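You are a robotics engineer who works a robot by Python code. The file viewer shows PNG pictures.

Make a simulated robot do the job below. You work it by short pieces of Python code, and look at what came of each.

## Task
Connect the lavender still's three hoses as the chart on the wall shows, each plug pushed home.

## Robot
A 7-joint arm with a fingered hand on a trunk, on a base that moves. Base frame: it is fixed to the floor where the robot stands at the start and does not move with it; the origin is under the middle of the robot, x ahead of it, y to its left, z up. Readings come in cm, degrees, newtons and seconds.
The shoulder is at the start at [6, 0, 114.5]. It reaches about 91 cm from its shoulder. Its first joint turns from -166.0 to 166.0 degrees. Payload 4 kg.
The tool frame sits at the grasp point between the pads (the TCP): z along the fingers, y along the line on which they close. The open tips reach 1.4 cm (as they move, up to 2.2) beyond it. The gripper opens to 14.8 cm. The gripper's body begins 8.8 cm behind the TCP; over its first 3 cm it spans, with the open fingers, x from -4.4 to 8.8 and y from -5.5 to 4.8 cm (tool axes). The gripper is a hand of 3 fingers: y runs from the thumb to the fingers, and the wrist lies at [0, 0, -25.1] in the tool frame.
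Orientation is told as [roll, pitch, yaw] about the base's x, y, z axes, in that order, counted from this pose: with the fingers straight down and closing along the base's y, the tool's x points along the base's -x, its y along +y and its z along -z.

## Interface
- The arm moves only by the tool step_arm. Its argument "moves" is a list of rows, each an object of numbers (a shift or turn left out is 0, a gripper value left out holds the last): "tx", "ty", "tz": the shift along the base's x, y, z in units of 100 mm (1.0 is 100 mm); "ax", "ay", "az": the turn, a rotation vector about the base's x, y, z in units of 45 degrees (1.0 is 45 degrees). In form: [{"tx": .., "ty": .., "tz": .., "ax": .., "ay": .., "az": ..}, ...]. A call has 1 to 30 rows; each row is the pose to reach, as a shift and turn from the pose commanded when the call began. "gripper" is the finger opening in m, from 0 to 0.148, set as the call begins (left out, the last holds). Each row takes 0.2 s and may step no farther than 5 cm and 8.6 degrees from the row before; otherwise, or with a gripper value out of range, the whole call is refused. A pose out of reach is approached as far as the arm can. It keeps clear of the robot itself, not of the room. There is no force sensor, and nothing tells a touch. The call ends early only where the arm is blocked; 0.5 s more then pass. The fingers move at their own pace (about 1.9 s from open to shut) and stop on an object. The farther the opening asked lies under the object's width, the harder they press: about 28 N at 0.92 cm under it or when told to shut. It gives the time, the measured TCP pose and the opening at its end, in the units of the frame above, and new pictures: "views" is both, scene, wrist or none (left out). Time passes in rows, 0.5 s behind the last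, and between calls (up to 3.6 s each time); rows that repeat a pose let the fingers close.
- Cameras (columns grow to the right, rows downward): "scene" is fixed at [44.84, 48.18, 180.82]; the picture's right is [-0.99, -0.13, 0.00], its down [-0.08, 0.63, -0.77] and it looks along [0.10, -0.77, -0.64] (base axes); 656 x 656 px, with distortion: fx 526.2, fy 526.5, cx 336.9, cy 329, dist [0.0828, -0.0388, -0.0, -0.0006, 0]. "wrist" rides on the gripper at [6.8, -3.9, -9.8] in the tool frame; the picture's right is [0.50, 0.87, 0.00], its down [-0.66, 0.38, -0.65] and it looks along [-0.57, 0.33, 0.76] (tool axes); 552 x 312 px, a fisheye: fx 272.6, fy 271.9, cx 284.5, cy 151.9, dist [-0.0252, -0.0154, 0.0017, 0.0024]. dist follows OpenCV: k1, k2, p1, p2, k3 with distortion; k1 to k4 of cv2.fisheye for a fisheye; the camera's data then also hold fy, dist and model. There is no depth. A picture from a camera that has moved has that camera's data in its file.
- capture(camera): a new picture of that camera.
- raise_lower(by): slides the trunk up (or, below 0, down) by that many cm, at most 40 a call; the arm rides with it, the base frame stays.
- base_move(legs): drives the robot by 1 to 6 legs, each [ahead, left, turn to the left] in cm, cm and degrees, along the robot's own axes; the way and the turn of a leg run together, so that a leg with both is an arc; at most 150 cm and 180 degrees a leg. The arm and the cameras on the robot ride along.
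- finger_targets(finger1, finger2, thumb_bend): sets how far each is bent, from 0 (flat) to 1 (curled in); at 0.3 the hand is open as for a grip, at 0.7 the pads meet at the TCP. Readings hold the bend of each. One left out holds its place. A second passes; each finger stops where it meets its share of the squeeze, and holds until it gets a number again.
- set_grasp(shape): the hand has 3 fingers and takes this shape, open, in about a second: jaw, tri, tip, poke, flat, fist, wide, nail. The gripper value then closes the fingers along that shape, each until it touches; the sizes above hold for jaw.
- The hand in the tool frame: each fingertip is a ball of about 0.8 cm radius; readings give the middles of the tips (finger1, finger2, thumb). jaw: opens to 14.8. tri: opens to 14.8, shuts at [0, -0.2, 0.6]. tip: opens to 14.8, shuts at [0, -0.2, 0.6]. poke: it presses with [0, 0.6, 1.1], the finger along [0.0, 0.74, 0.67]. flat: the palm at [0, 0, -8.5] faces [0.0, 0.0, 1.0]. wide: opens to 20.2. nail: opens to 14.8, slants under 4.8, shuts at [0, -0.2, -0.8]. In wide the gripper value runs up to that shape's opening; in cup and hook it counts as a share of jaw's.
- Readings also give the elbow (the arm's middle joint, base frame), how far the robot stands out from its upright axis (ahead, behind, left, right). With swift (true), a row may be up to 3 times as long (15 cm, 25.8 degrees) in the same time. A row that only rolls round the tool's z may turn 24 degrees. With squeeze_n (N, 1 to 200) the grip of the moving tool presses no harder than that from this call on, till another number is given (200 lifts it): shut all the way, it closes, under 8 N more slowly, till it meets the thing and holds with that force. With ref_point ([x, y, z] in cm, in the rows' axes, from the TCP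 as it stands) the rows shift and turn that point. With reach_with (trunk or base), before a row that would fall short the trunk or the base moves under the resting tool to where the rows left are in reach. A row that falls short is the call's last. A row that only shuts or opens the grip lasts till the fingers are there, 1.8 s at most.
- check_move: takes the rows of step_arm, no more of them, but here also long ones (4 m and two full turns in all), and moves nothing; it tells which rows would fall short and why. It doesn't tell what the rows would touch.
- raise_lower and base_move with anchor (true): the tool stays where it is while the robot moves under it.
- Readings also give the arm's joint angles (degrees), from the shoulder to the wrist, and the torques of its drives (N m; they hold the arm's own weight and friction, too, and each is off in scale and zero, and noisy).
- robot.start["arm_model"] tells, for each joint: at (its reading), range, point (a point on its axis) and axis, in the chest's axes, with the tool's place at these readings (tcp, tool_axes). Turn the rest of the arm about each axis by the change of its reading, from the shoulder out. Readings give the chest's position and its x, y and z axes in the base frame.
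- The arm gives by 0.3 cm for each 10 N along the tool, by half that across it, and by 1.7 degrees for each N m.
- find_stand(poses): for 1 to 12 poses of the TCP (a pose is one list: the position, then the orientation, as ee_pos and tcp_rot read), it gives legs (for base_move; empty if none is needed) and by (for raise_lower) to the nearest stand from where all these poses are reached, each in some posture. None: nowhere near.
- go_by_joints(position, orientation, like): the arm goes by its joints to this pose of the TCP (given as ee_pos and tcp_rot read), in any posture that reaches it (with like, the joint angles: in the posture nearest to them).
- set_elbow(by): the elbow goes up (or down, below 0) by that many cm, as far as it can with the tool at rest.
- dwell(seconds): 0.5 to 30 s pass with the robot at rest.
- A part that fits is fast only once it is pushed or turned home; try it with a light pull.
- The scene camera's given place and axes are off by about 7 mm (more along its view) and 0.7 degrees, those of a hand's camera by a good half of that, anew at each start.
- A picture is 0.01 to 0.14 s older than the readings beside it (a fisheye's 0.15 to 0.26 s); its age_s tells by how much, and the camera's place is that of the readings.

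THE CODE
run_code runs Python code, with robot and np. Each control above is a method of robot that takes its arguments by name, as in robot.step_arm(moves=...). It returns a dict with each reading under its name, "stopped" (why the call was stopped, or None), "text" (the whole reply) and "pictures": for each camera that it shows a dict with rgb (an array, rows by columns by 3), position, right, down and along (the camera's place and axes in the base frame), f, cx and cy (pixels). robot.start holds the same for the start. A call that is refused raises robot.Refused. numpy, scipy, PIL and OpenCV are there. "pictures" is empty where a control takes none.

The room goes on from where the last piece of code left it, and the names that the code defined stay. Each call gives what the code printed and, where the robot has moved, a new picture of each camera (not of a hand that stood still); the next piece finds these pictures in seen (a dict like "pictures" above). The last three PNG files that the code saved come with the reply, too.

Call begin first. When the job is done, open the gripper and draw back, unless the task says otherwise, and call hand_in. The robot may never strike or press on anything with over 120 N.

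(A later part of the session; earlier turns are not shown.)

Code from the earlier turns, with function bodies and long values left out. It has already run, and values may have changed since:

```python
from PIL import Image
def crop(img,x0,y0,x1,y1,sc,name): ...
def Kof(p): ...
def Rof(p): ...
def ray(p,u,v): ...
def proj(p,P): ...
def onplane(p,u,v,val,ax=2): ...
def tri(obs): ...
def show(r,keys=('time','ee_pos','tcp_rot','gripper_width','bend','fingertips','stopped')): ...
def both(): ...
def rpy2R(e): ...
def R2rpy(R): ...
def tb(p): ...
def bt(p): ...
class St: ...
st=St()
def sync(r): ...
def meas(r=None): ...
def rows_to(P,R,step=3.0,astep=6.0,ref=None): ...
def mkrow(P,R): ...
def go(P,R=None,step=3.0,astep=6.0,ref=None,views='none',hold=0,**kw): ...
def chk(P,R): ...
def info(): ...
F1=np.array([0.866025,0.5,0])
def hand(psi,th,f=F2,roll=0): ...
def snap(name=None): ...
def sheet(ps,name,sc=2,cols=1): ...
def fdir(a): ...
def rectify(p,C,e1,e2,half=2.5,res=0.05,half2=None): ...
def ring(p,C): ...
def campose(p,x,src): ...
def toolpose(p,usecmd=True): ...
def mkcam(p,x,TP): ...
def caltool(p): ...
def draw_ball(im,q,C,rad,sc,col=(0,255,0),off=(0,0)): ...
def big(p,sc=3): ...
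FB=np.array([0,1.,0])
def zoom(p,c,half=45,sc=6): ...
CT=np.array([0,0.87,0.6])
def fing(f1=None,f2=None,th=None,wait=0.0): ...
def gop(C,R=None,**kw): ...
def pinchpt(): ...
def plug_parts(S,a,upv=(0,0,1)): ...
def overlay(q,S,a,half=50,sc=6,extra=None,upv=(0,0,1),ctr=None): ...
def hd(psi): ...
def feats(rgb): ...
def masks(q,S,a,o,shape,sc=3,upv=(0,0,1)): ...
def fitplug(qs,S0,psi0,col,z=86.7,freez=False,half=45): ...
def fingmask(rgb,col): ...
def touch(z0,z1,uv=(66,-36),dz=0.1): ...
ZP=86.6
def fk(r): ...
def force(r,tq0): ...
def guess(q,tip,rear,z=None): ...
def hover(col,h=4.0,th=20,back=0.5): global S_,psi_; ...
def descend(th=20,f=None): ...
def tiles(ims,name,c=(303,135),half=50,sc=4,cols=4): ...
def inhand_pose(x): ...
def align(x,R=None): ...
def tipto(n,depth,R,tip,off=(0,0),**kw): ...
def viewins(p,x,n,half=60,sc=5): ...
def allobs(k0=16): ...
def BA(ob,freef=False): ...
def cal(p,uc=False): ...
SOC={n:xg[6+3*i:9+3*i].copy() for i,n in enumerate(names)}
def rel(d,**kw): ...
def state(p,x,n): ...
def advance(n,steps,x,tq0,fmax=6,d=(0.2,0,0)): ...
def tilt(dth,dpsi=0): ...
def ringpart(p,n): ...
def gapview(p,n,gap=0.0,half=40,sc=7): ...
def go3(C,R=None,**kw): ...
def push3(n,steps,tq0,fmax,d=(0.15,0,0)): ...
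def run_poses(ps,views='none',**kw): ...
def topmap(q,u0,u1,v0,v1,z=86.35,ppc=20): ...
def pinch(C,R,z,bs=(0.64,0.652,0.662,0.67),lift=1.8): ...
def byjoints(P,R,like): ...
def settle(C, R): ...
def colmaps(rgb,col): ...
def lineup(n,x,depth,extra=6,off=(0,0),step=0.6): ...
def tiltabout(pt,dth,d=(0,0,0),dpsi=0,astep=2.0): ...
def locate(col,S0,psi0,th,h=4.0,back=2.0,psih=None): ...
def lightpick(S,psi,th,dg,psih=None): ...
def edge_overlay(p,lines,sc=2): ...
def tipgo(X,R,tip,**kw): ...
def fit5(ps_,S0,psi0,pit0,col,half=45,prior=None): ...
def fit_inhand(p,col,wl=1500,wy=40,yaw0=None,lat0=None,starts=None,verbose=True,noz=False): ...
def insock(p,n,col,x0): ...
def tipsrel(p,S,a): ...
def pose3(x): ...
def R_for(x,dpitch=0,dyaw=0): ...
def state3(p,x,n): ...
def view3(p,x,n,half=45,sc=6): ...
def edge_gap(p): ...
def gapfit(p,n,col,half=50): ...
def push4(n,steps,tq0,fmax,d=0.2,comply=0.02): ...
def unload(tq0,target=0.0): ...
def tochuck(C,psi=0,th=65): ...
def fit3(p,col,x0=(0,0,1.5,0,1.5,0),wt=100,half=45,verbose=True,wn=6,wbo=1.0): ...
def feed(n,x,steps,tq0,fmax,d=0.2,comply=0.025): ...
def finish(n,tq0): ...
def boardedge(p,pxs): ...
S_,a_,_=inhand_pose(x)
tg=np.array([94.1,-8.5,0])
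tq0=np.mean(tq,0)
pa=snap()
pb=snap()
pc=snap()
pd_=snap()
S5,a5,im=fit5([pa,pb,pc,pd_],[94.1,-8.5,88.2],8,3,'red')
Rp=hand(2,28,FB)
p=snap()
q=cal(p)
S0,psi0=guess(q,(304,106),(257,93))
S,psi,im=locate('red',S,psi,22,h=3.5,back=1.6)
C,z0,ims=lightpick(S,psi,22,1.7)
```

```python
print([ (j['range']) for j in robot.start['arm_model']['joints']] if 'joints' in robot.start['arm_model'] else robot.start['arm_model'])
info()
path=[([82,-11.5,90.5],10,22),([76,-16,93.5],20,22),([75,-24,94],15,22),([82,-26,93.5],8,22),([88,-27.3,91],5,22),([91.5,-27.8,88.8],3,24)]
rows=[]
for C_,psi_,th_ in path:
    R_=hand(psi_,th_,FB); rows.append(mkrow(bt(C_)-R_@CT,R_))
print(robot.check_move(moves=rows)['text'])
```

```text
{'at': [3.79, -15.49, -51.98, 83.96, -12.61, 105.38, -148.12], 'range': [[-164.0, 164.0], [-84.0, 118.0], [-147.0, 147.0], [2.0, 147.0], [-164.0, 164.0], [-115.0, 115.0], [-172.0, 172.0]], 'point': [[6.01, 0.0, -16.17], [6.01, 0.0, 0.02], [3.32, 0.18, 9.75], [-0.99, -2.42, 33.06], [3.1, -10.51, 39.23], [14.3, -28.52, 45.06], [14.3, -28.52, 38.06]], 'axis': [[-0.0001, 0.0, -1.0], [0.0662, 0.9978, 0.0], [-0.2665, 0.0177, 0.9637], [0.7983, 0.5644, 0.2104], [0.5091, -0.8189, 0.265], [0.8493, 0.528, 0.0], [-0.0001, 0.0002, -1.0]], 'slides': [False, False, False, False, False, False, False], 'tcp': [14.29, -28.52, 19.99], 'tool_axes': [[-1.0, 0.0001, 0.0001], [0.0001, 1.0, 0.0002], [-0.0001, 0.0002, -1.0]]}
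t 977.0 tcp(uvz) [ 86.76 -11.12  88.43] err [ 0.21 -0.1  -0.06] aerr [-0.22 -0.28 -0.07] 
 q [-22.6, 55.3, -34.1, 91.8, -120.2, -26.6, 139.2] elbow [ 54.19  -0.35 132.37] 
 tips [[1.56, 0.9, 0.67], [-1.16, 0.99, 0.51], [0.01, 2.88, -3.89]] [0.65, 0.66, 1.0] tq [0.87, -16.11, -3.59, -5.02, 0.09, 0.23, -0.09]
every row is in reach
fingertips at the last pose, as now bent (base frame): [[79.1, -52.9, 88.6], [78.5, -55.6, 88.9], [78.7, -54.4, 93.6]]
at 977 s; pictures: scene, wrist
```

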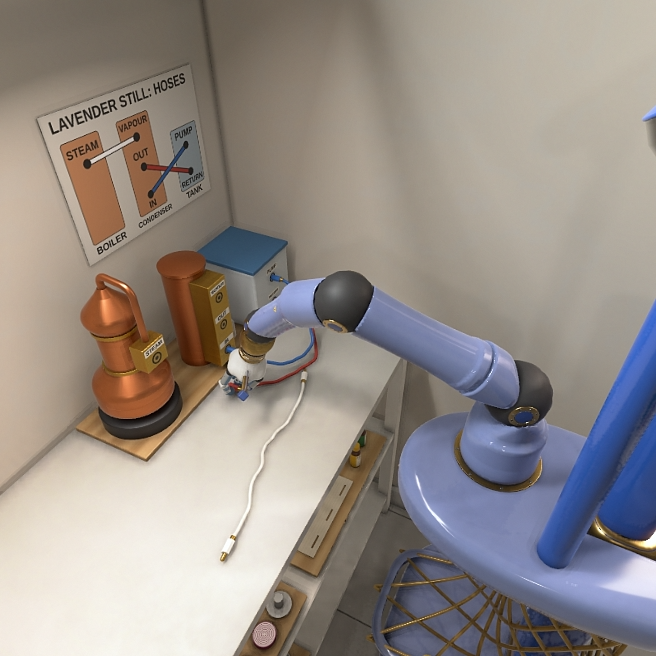

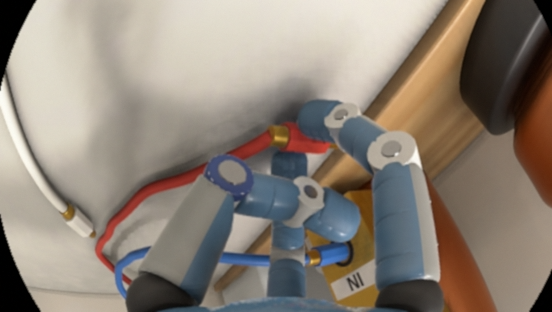

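```python
ims=[]
gop([85.5,-10.5,89.3],hand(2,22,FB),step=0.7)
for C_,psi_,th_ in path[:5]:
    gop(C_,hand(psi_,th_,FB),step=1.0,astep=3); p=snap(); ims.append(p); tp=np.array(st.r['fingertips']); print(C_,tp[:2].ravel(),st.r['joint angles'])
    if tp[0,0]-tp[1,0]<2.5 or colmaps(p['rgb'][120:160,280:325],'red')[1].mean()<0.15: print('lost?'); break
sheet(ims,'t.png',1,3)
r=robot.capture(camera='scene'); crop(r['pictures']['scene']['rgb'],190,250,370,430,5,'s.png')
```

```text
[82, -11.5, 90.5] [ 1.56  0.9   0.67 -1.16  0.99  0.51] [-12.1, 42.6, -21.4, 105.9, -118.5, -21.1, 113.0]
[76, -16, 93.5] [ 1.56  0.9   0.67 -1.16  0.99  0.51] [-1.2, 33.0, -18.3, 116.1, -118.5, -24.6, 92.1]
[75, -24, 94] [ 1.56  0.9   0.67 -1.16  0.99  0.51] [6.5, 34.2, -21.2, 113.6, -119.2, -29.0, 89.4]
[82, -26, 93.5] [ 1.56  0.9   0.67 -1.16  0.99  0.51] [1.9, 43.8, -26.8, 98.2, -122.0, -33.2, 105.7]
[88, -27.3, 91] [ 1.56  0.9   0.67 -1.16  0.99  0.51] [1.9, 54.8, -28.5, 82.1, -124.1, -37.1, 116.9]
at 988 s; pictures: scene, wrist, t.png, s.png
```

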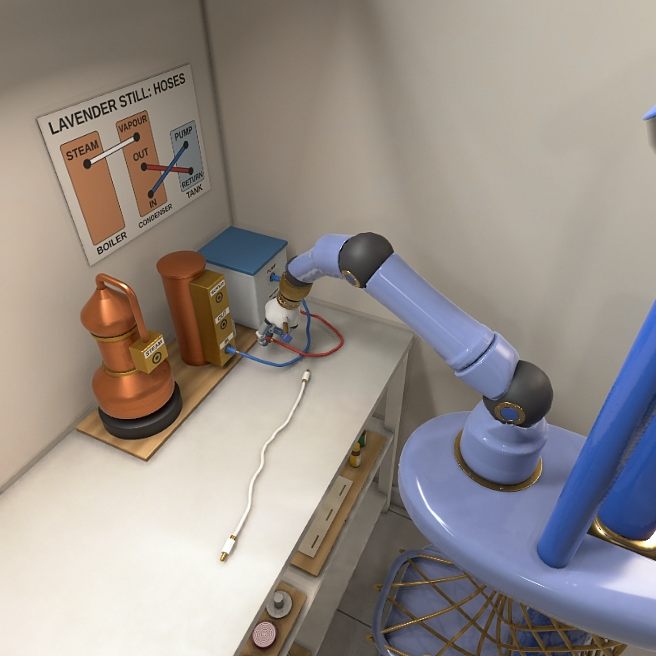

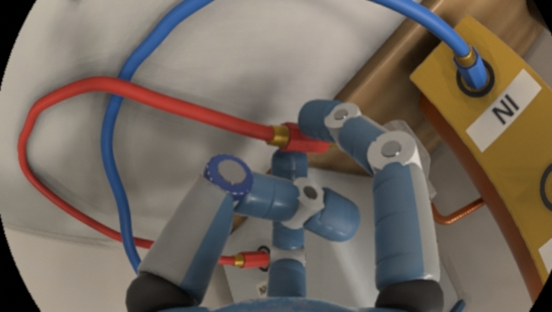

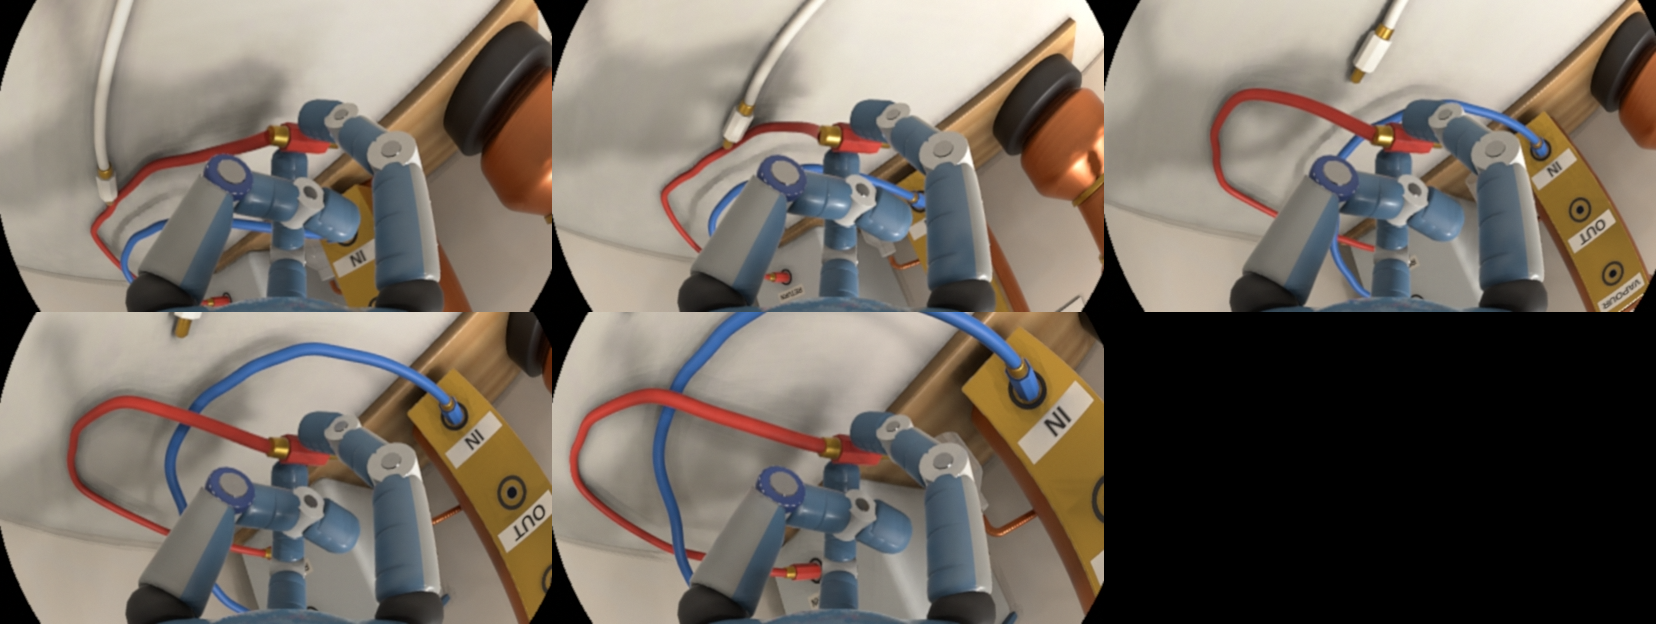

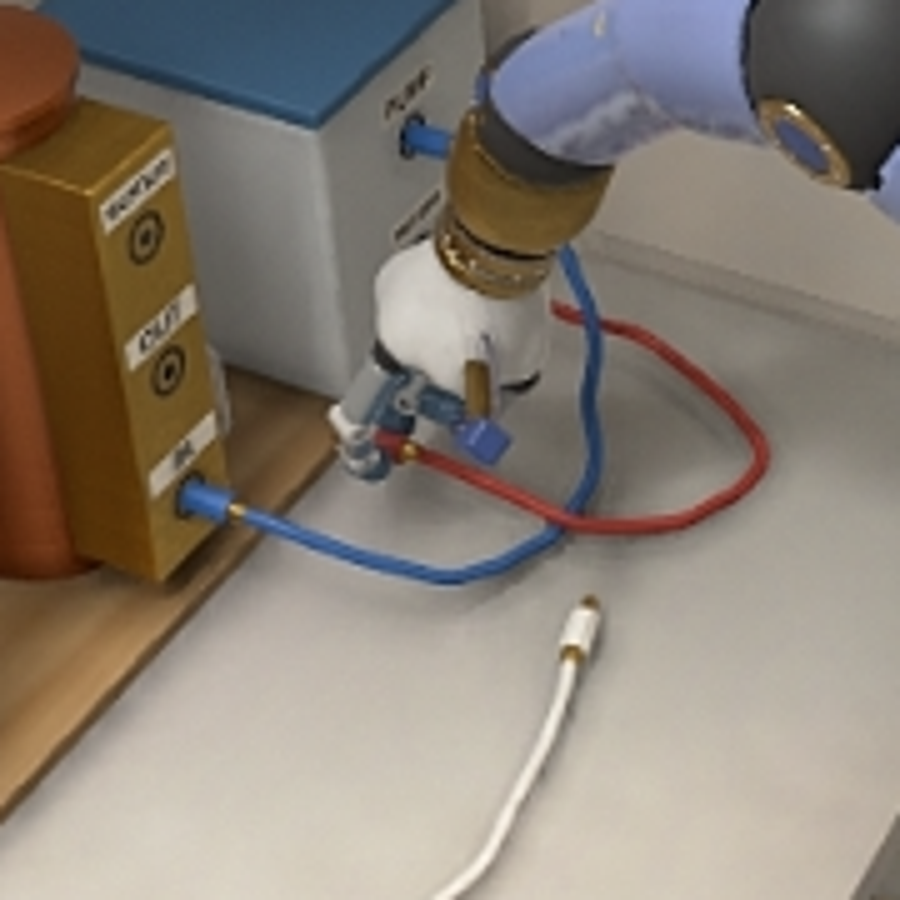

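```python
gop([89.3,-27.5,89.6],hand(5,22,FB),step=0.7,hold=1); p=snap()
x,im=fit_inhand(p,'red'); S_,a_,_=inhand_pose(x); Image.fromarray(im).save('f.png')
Rp=hand(6-x[3]*10,x[4]*10,FB); print(np.degrees(tb(Rp@a_)))
def setdown(tg,Rp,S_,zs=(88.6,88.45,88.35,88.25,88.15,88.05)):
    tipgo(tg+[-1.2,0,89.3],Rp,S_,step=0.8,astep=3)
    tipgo(tg+[0,0,89.0],Rp,S_,step=0.6,hold=1); tq=[st.r['joint torques']]; ims=[snap()]
    tipgo(tg+[0,0,88.8],Rp,S_,hold=1); tq.append(st.r['joint torques']); tq0=np.mean(tq,0); ims.append(snap())
    for z in zs:
        tipgo(tg+[0,0,z],Rp,S_,hold=1); F=force(st.r,tq0); p=snap(); ims.append(p); P,R=toolpose(p,False)
        print(z,F.round(1),tb(P+R@S_),tb(P+R@p['tips'][:2].mean(0)))
        if F[2]>1.0: break
    return ims
ims=setdown(np.array([93.45,-27.7,0]),Rp,S_)
tiles(ims,'t.png',c=(303,140),half=50,sc=4,cols=4)
```

```text
inhand [ 0.17  1.5  -0.25  3.82 21.01 -6.2 ] yaw0 0.6 tip [0.36 3.44 1.85] axis-mid [-0.03 -0.1   0.26] behind shoulder 1.43 cost 108.7 103.6
[56.98  5.99  0.  ]
88.6 [0.  0.1 0.1] [ 93.54 -27.63  88.51] [ 92.11 -27.75  88.78]
88.45 [ 0.1  0.1 -0.3] [ 93.53 -27.59  88.34] [ 92.1  -27.72  88.62]
88.35 [ 0.3  0.  -0.4] [ 93.5  -27.68  88.27] [ 92.07 -27.8   88.54]
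88.25 [-0.1 -0.1  0.8] [ 93.61 -27.64  88.21] [ 92.18 -27.77  88.48]
88.15 [-0.8 -0.2  1.7] [ 93.47 -27.61  88.13] [ 92.05 -27.74  88.4 ]
at 994 s; pictures: scene, wrist, f.png, t.png
```

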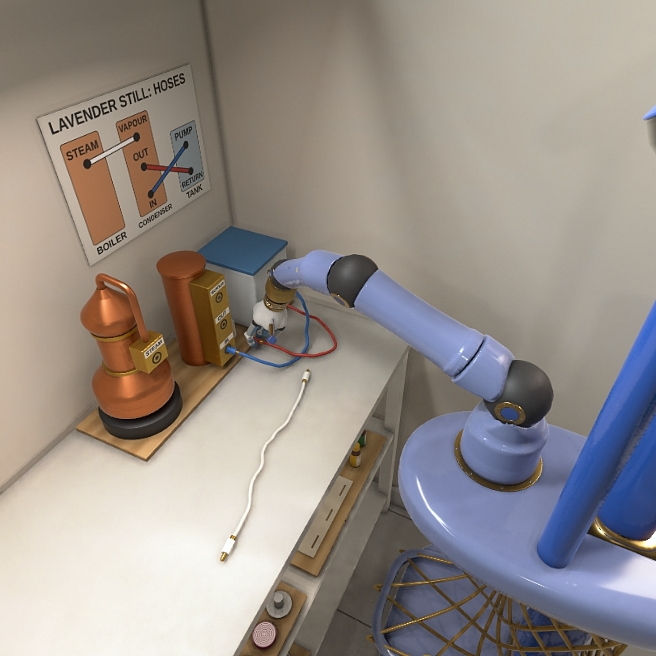

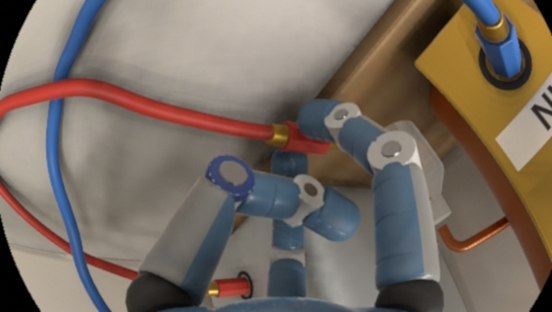

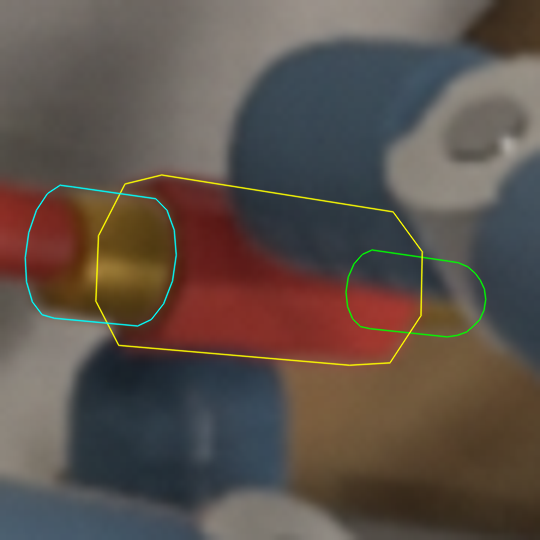

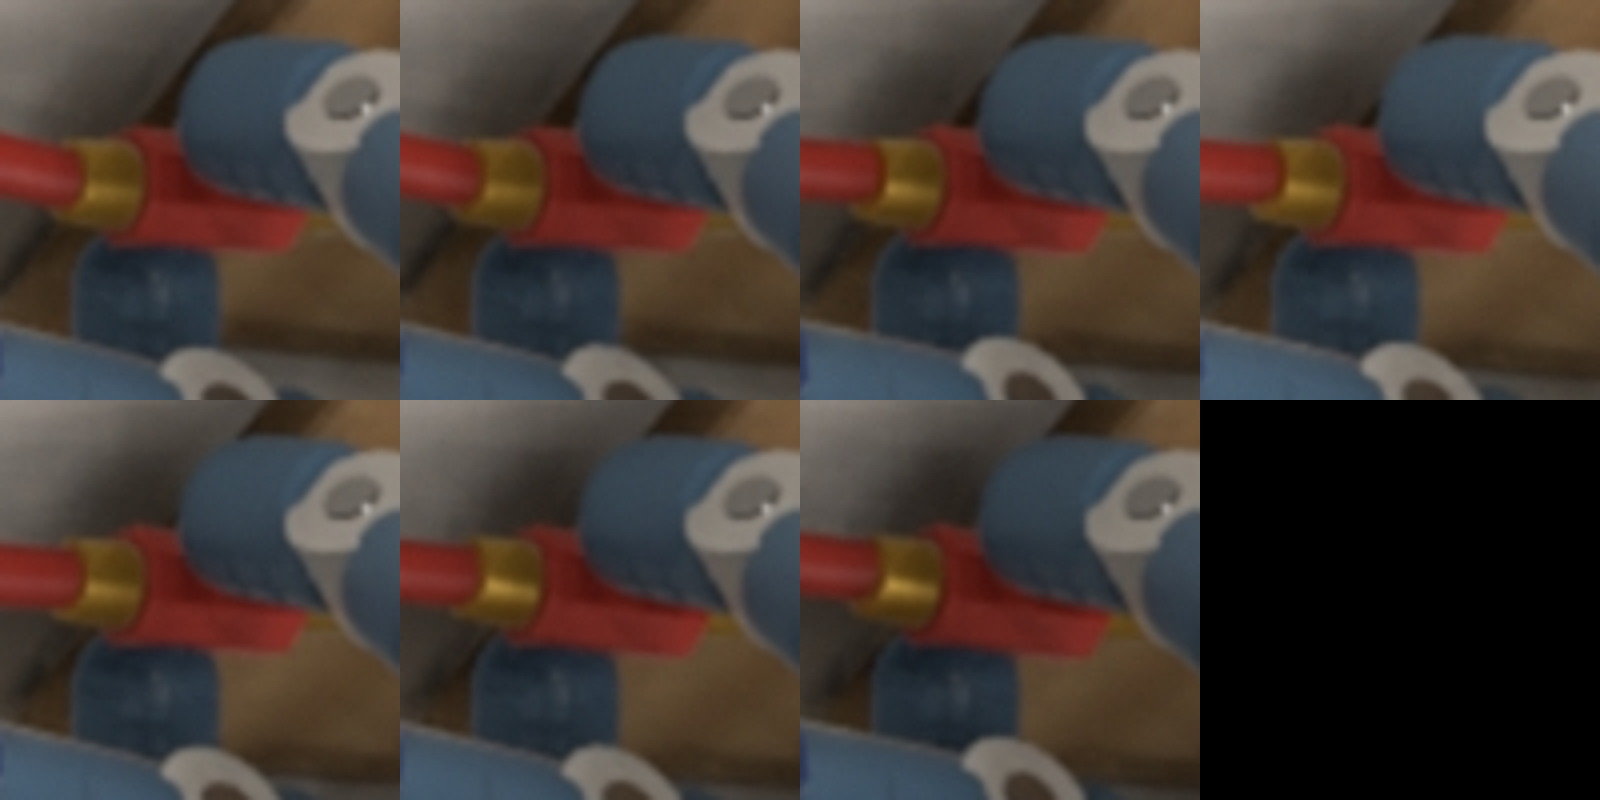

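```python
ims=[]
for b in (0.652,0.635,0.6):
    fing(b,b); ims.append(snap())
tiles(ims,'t.png',c=(303,140),half=50,sc=4,cols=3)
pa=snap()
rel([-0.8,0,2.5],step=0.7,hold=2); pb=snap()
gop([88,-27.5,93.5],hand(-15,22,FB),step=1.5,hold=2); pc=snap(); info()
S5,a5,im=fit5([pa,pb,pc],[93.3,-27.7,88.2],6,5,'red'); Image.fromarray(im).save('f.png')
Image.fromarray(big(pc,2)).save('w.png')
```

```text
fing [0.65, 0.65, 1.0] [[1.52, 0.95, 0.67], [-1.53, 1.03, 0.61], [0.01, 2.91, -3.85]] None
fing [0.63, 0.63, 1.0] [[1.81, 1.1, 0.57], [-1.79, 1.08, 0.6], [0.01, 2.91, -3.85]] None
fing [0.6, 0.6, 1.0] [[2.32, 1.25, 0.62], [-2.34, 1.33, 0.62], [0.01, 2.91, -3.85]] None
t 999.1 tcp(uvz) [ 87.07 -27.35  93.76] err [ 0.07 -0.11  0.03] aerr [ 0.12 -0.34 -0.05] 
 q [-7.7, 54.1, -38.4, 84.1, -125.8, -36.1, 142.5] elbow [ 55.37  -8.08 132.78] 
 tips [[2.32, 1.25, 0.62], [-2.34, 1.33, 0.62], [0.01, 2.91, -3.85]] [0.6, 0.6, 1.0] tq [0.76, -16.6, -3.87, -5.54, 0.03, 0.18, -0.07]
fit5 [ 93.58 -27.82  88.25] [4.   6.76] ferrule end [ 90.26 -28.05  87.86] 554
at 999 s; pictures: scene, wrist, t.png, f.png, w.png
```

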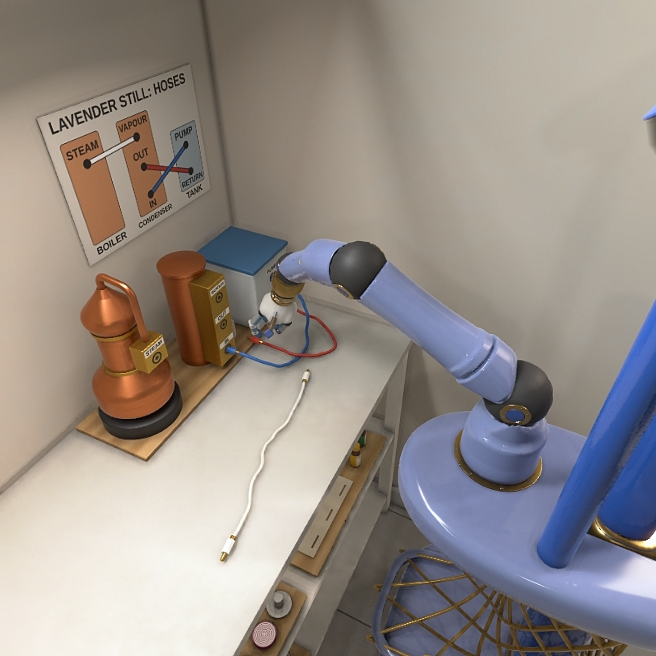

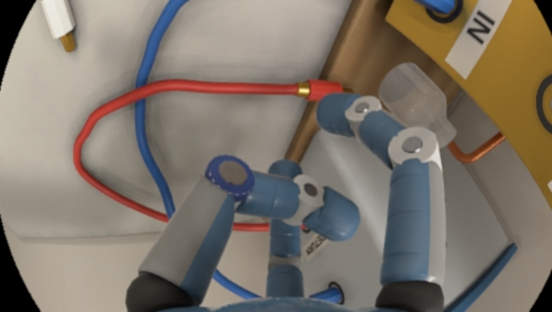

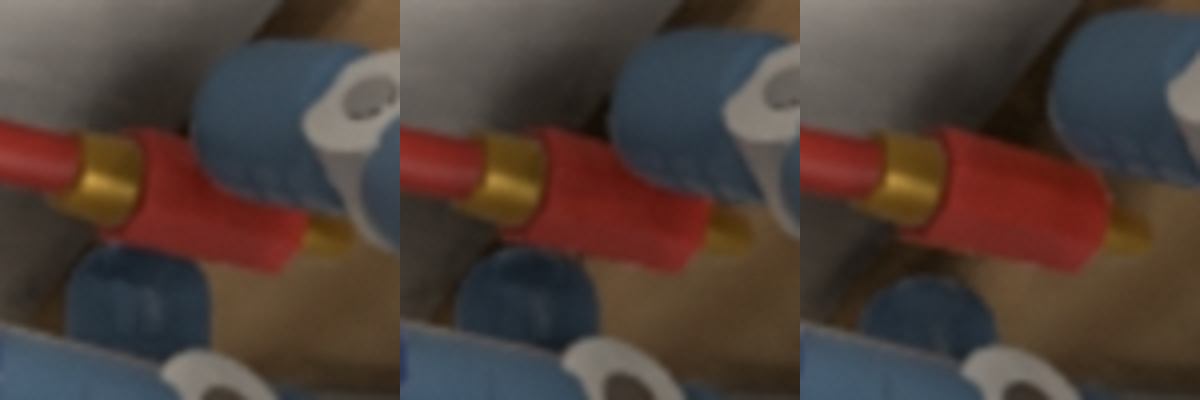

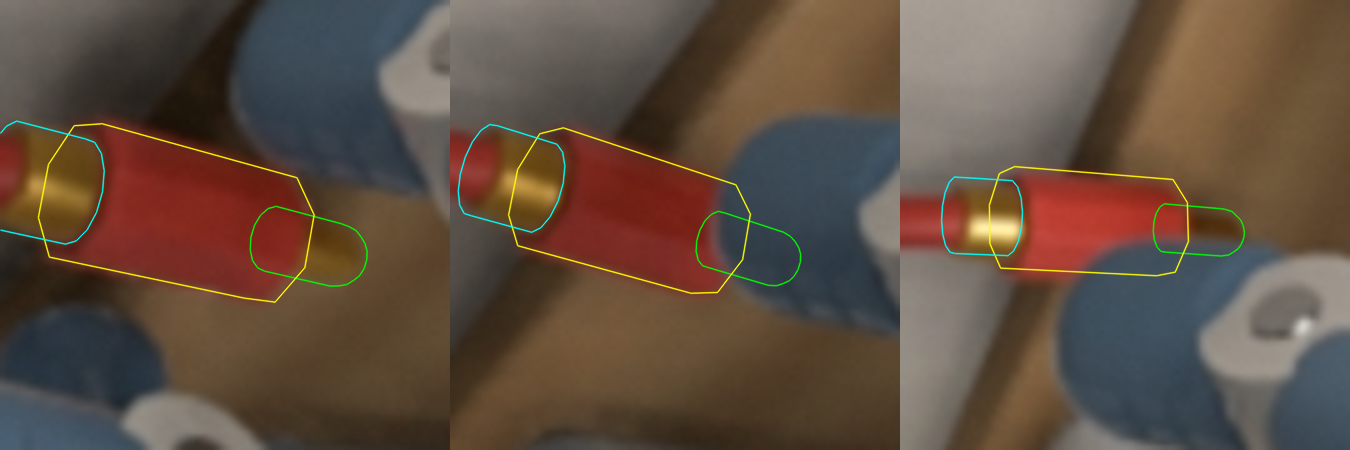

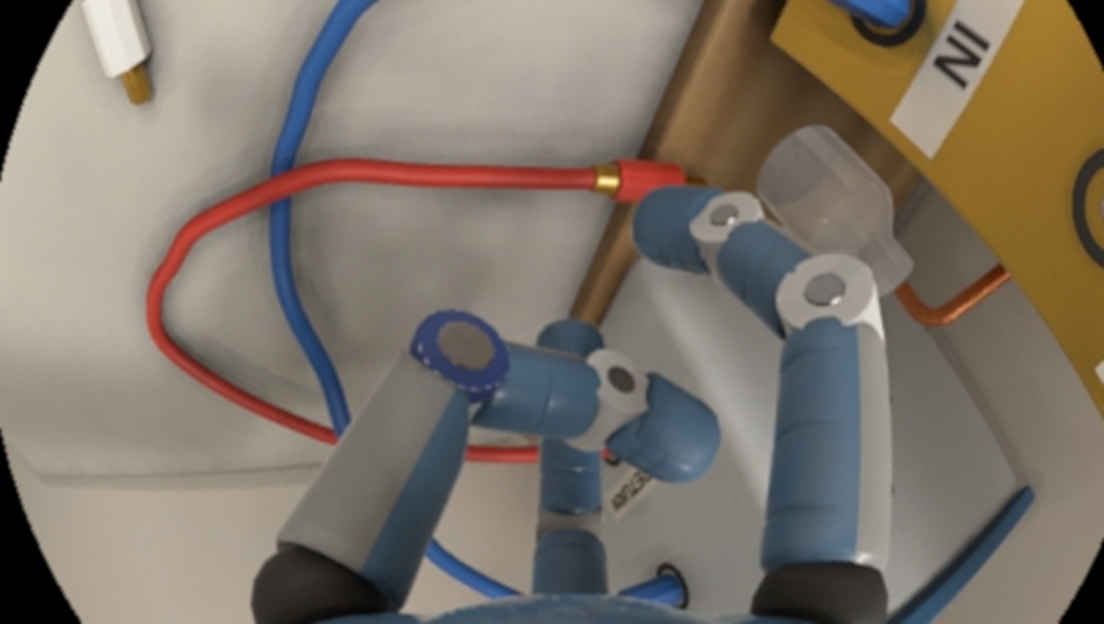

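```python
gop([81,-26,102],hand(-5,30,FB),step=2)
tochuck([84,-27.5,99],4,61)
if tb(st.r['elbow'])[1]<-35: st.r=robot.set_elbow(by=25); info()
R3=hand(4,61,F1)
Cc=S5-1.55*a5+[0,0,0.1]; print(Cc)
vs=[]
for d,psi,th in (([-1.5,2.5,3.5],-10,55),([-1.2,-1.5,3.2],12,58),([-0.4,0,1.9],4,61)):
    go3(Cc+[-1,0,4],step=1.5)
    go3(Cc+d,hand(psi,th,F1),step=1.0,hold=2); vs.append(snap())
info()
S6,a6,im=fit5([pb]+vs,S5,4,7,'red'); Image.fromarray(im).save('f.png'); tipsrel(vs[-1],S6,a6)
```

```text
fing [0.5, 0.5, 1.0] [[3.89, 2.29, 0.63], [-3.91, 2.18, 0.58], [-0.02, 2.93, -3.82]] None
fing [0.5, 0.5, 0.6] [[3.89, 2.29, 0.63], [-3.91, 2.18, 0.58], [-0.06, -1.73, 0.05]] None
t 1009.4 tcp(uvz) [ 83.47 -27.65  99.15] err [-0.   -0.11 -0.14] aerr [-0.37 -0.1  -0.27] 
 q [16.8, 39.8, -13.9, 117.5, -44.6, -47.6, 85.9] elbow [ 49.01 -17.68 139.08] 
 tips [[1.96, 1.03, 0.61], [-1.9, 1.09, 0.65], [-0.01, -2.13, 0.55]] [0.62, 0.63, 0.62] tq [0.7, -14.29, -0.74, -4.45, 0.18, -0.93, -0.1]
[ 92.04 -27.92  88.17]
t 1016.4 tcp(uvz) [ 91.16 -27.94  90.3 ] err [ 0.04  0.02 -0.06] aerr [-0.21 -0.05 -0.12] 
 q [20.0, 58.3, -6.1, 97.0, -39.8, -42.7, 82.3] elbow [ 54.9  -20.53 130.01] 
 tips [[1.96, 1.03, 0.61], [-1.9, 1.09, 0.65], [-0.01, -2.13, 0.55]] [0.62, 0.63, 0.62] tq [0.81, -17.2, -0.12, -4.87, 0.29, -0.9, -0.1]
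fit5 [ 93.61 -27.71  88.47] [3.67 7.27] ferrule end [ 90.3  -27.92  88.04] 887
  tip [ 92.83 -27.7   91.98] along,left,up [-0.33  0.06  3.59] r 3.59
  tip [ 91.4  -29.8   89.07] along,left,up [-2.25 -1.94  0.9 ] r 2.14
  tip [ 91.07 -26.08  89.13] along,left,up [-2.33  1.79  0.97] r 2.03
at 1016 s; pictures: scene, wrist, f.png
```

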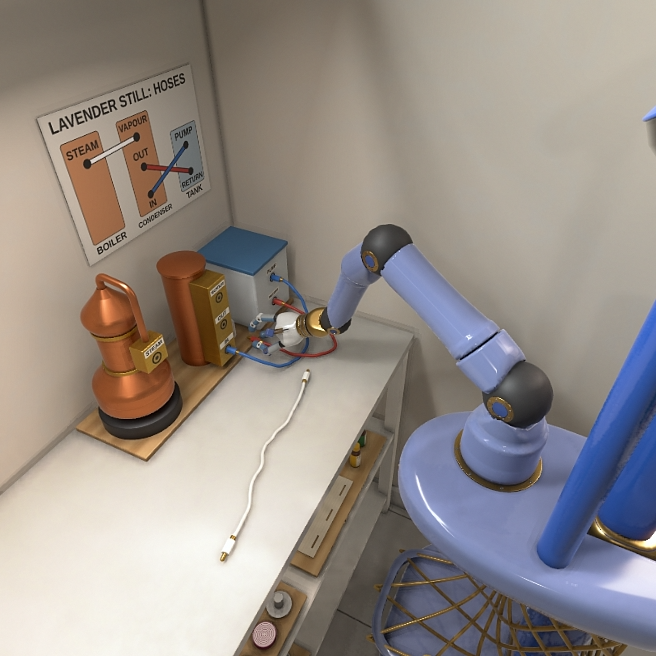

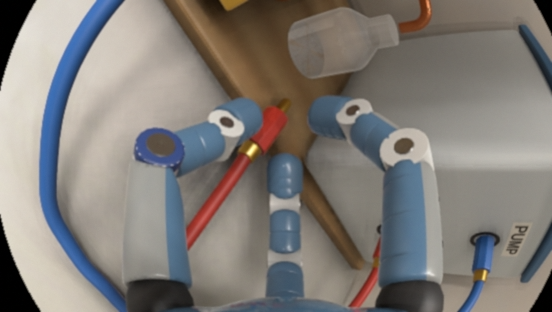

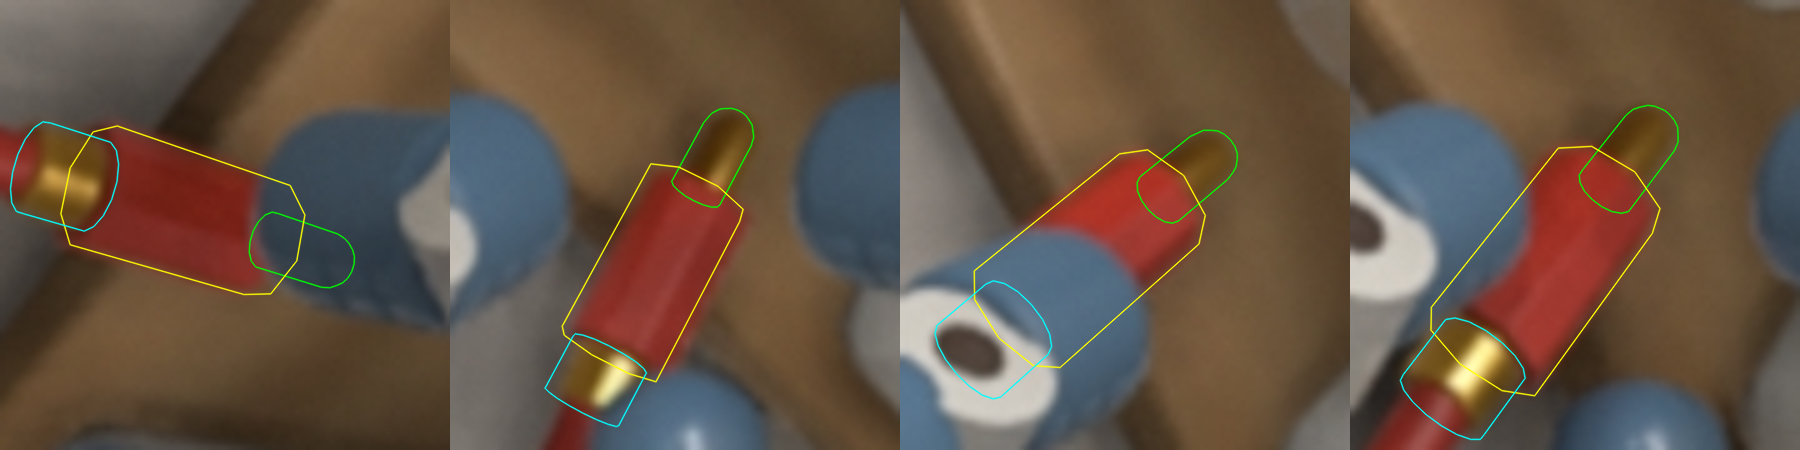

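```python
def chuckpick(Cc,R3,S,a):
    go3(Cc+[0,0,1.3],R3,step=0.5,hold=1); tq0=np.array(st.r['joint torques']); ims=[snap()]
    for dz in (0.7,0.3,0.0):
        go3(Cc+[0,0,dz],step=0.3,hold=1); ims.append(snap()); F=force(st.r,tq0); print(dz,F.round(1),tb(meas()[0]-st.P))
        if F[2]>3: break
    tipsrel(ims[-1],S,a)
    for g in (0.022,0.018,0.014,0.010):
        go(st.P,hold=3,gripper=g); ims.append(snap()); print(g,st.r['fingertips'],st.r['gripper_width'],st.r['bend'],force(st.r,tq0).round(1))
    tiles(ims,'t.png',c=(285,135),half=60,sc=4,cols=4)
chuckpick(np.array([92.0,-27.85,88.35]),hand(4,63,F1),S6,a6)
```

```text
0.7 [-0.8  0.   0.5] [ 0.11  0.01 -0.21]
0.3 [ 0.2 -0.1  0.1] [ 0.05  0.04 -0.14]
0.0 [ 0.9  0.1 -0.8] [ 0.17  0.03 -0.09]
  tip [ 93.22 -27.62  90.25] along,left,up [-0.16  0.11  1.81] r 1.82
  tip [ 91.88 -29.69  87.27] along,left,up [-1.99 -1.87 -0.95] r 2.1
  tip [ 91.56 -25.97  87.35] along,left,up [-2.07  1.86 -0.86] r 2.05
0.022 [[1.3, 0.8, 0.49], [-1.32, 0.75, 0.43], [0.03, -1.73, 0.53]] 2.22 [0.66, 0.66, 0.64] [-0.3 -0.1  0.4]
0.018 [[1.13, 0.67, 0.42], [-1.38, 0.66, 0.51], [0.03, -1.62, 0.47]] 1.98 [0.68, 0.67, 0.64] [0.3 0.1 0.3]
0.014 [[1.1, 0.64, 0.39], [-1.16, 0.72, 0.48], [0.04, -1.5, 0.56]] 1.78 [0.68, 0.68, 0.65] [ 2.3 -0.4  0.9]
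0.01 [[1.1, 0.64, 0.39], [-1.16, 0.72, 0.48], [-0.06, -1.35, 0.46]] 1.84 [0.69, 0.68, 0.65] [ 1.7 -0.1  2.5]
at 1025 s; pictures: scene, wrist, t.png
```

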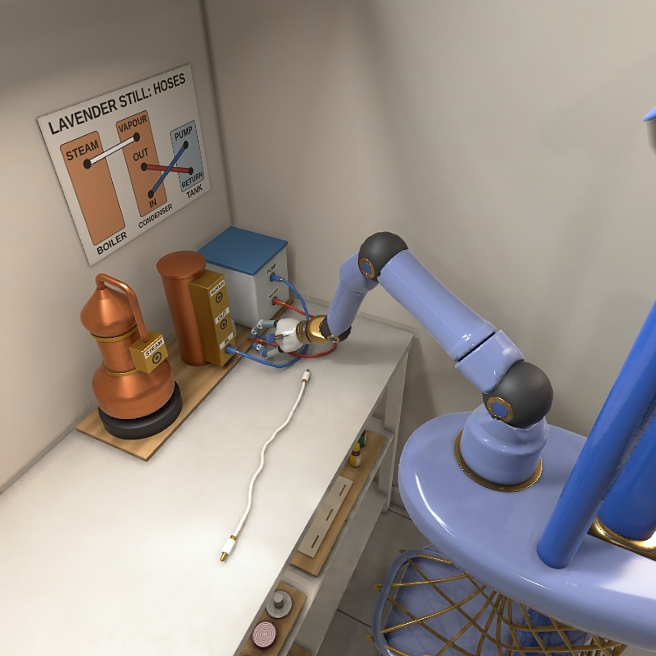

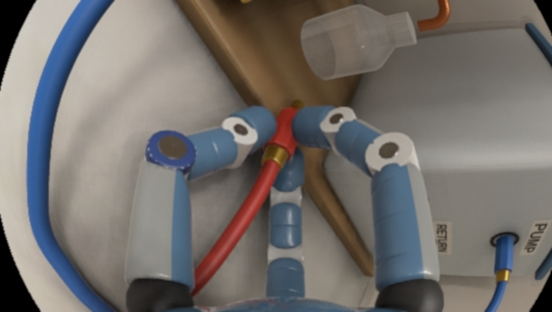

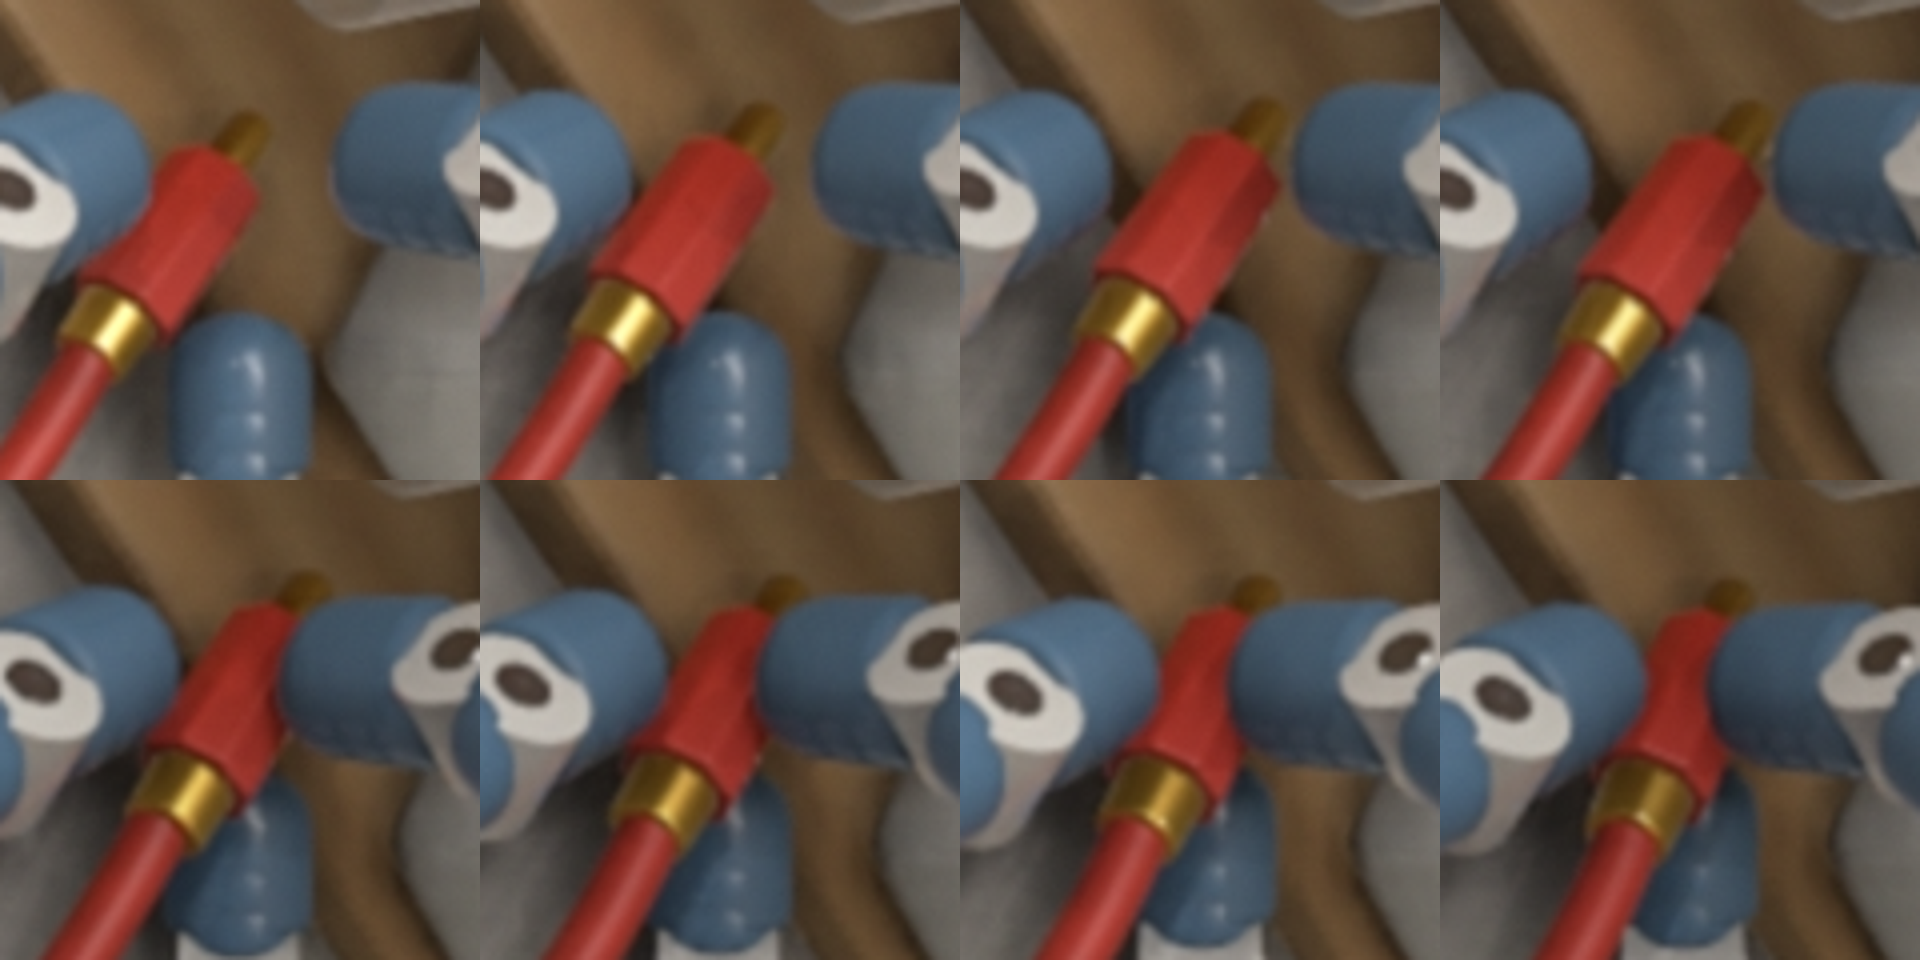

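```python
rel([-0.3,0,0.5],step=0.3,hold=1); go(st.P,hold=2,gripper=0.0)
go3([89,-28,92.5],hand(2,66,F1),step=1.0)
go3([86,-28,100],hand(0,70,F1),step=1.5,hold=2); p=snap(); print(st.r['fingertips'])
x3,im=fit3(p,'red',(0,-0.3,1.9,0,1.8,0)); Image.fromarray(np.hstack([im,zoom(p,np.array([282,137]),45,7)[0]])).save('g.png')
Ri,tip=R_for(x3)
tipto('OUT',-4,Ri,tip,step=1.5,astep=3)
tipto('OUT',-2.5,Ri,tip,step=1.0,hold=1); p1=snap()
tipto('OUT',-1.0,Ri,tip,step=0.5,hold=2); p2=snap(); info()
for p in (p1,p2):
    X,_=ringpart(p,'OUT'); print('ring',X-SOC['OUT'],state3(p,x3,'OUT'))
Image.fromarray(np.hstack([view3(p1,x3,'OUT'),view3(p2,x3,'OUT')])).save('f.png')
```

```text
[[1.03, 0.6, 0.42], [-1.05, 0.55, 0.29], [-0.06, -1.35, 0.46]]
fit3 [ 0.05 -0.25  1.87  0.09 16.99 10.18] tip [0.62 0.3  3.43] r [1.36 1.1  1.2 ] along [-1.38 -2.04 -1.9 ] cost 199 196
t 1033.4 tcp(uvz) [ 89.38 -17.93 100.75] err [ 0.01  0.07 -0.12] aerr [-0.3  -0.12 -0.37] 
 q [9.4, 43.8, -2.7, 116.8, -13.3, -54.5, 66.1] elbow [ 51.76 -13.92 137.34] 
 tips [[1.03, 0.6, 0.42], [-0.97, 0.6, 0.35], [-0.06, -1.35, 0.46]] [0.69, 0.69, 0.65] tq [1.0, -15.5, -0.02, -4.29, 0.1, -1.11, -0.08]
ring [0.   0.04 0.26] (array([-2.31, -0.13,  0.08]), array([-0.32,  0.08]))
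ring [0.   0.14 0.12] (array([-0.89,  0.06,  0.11]), array([-0.3 ,  0.06]))
at 1033 s; pictures: scene, wrist, g.png, f.png
```

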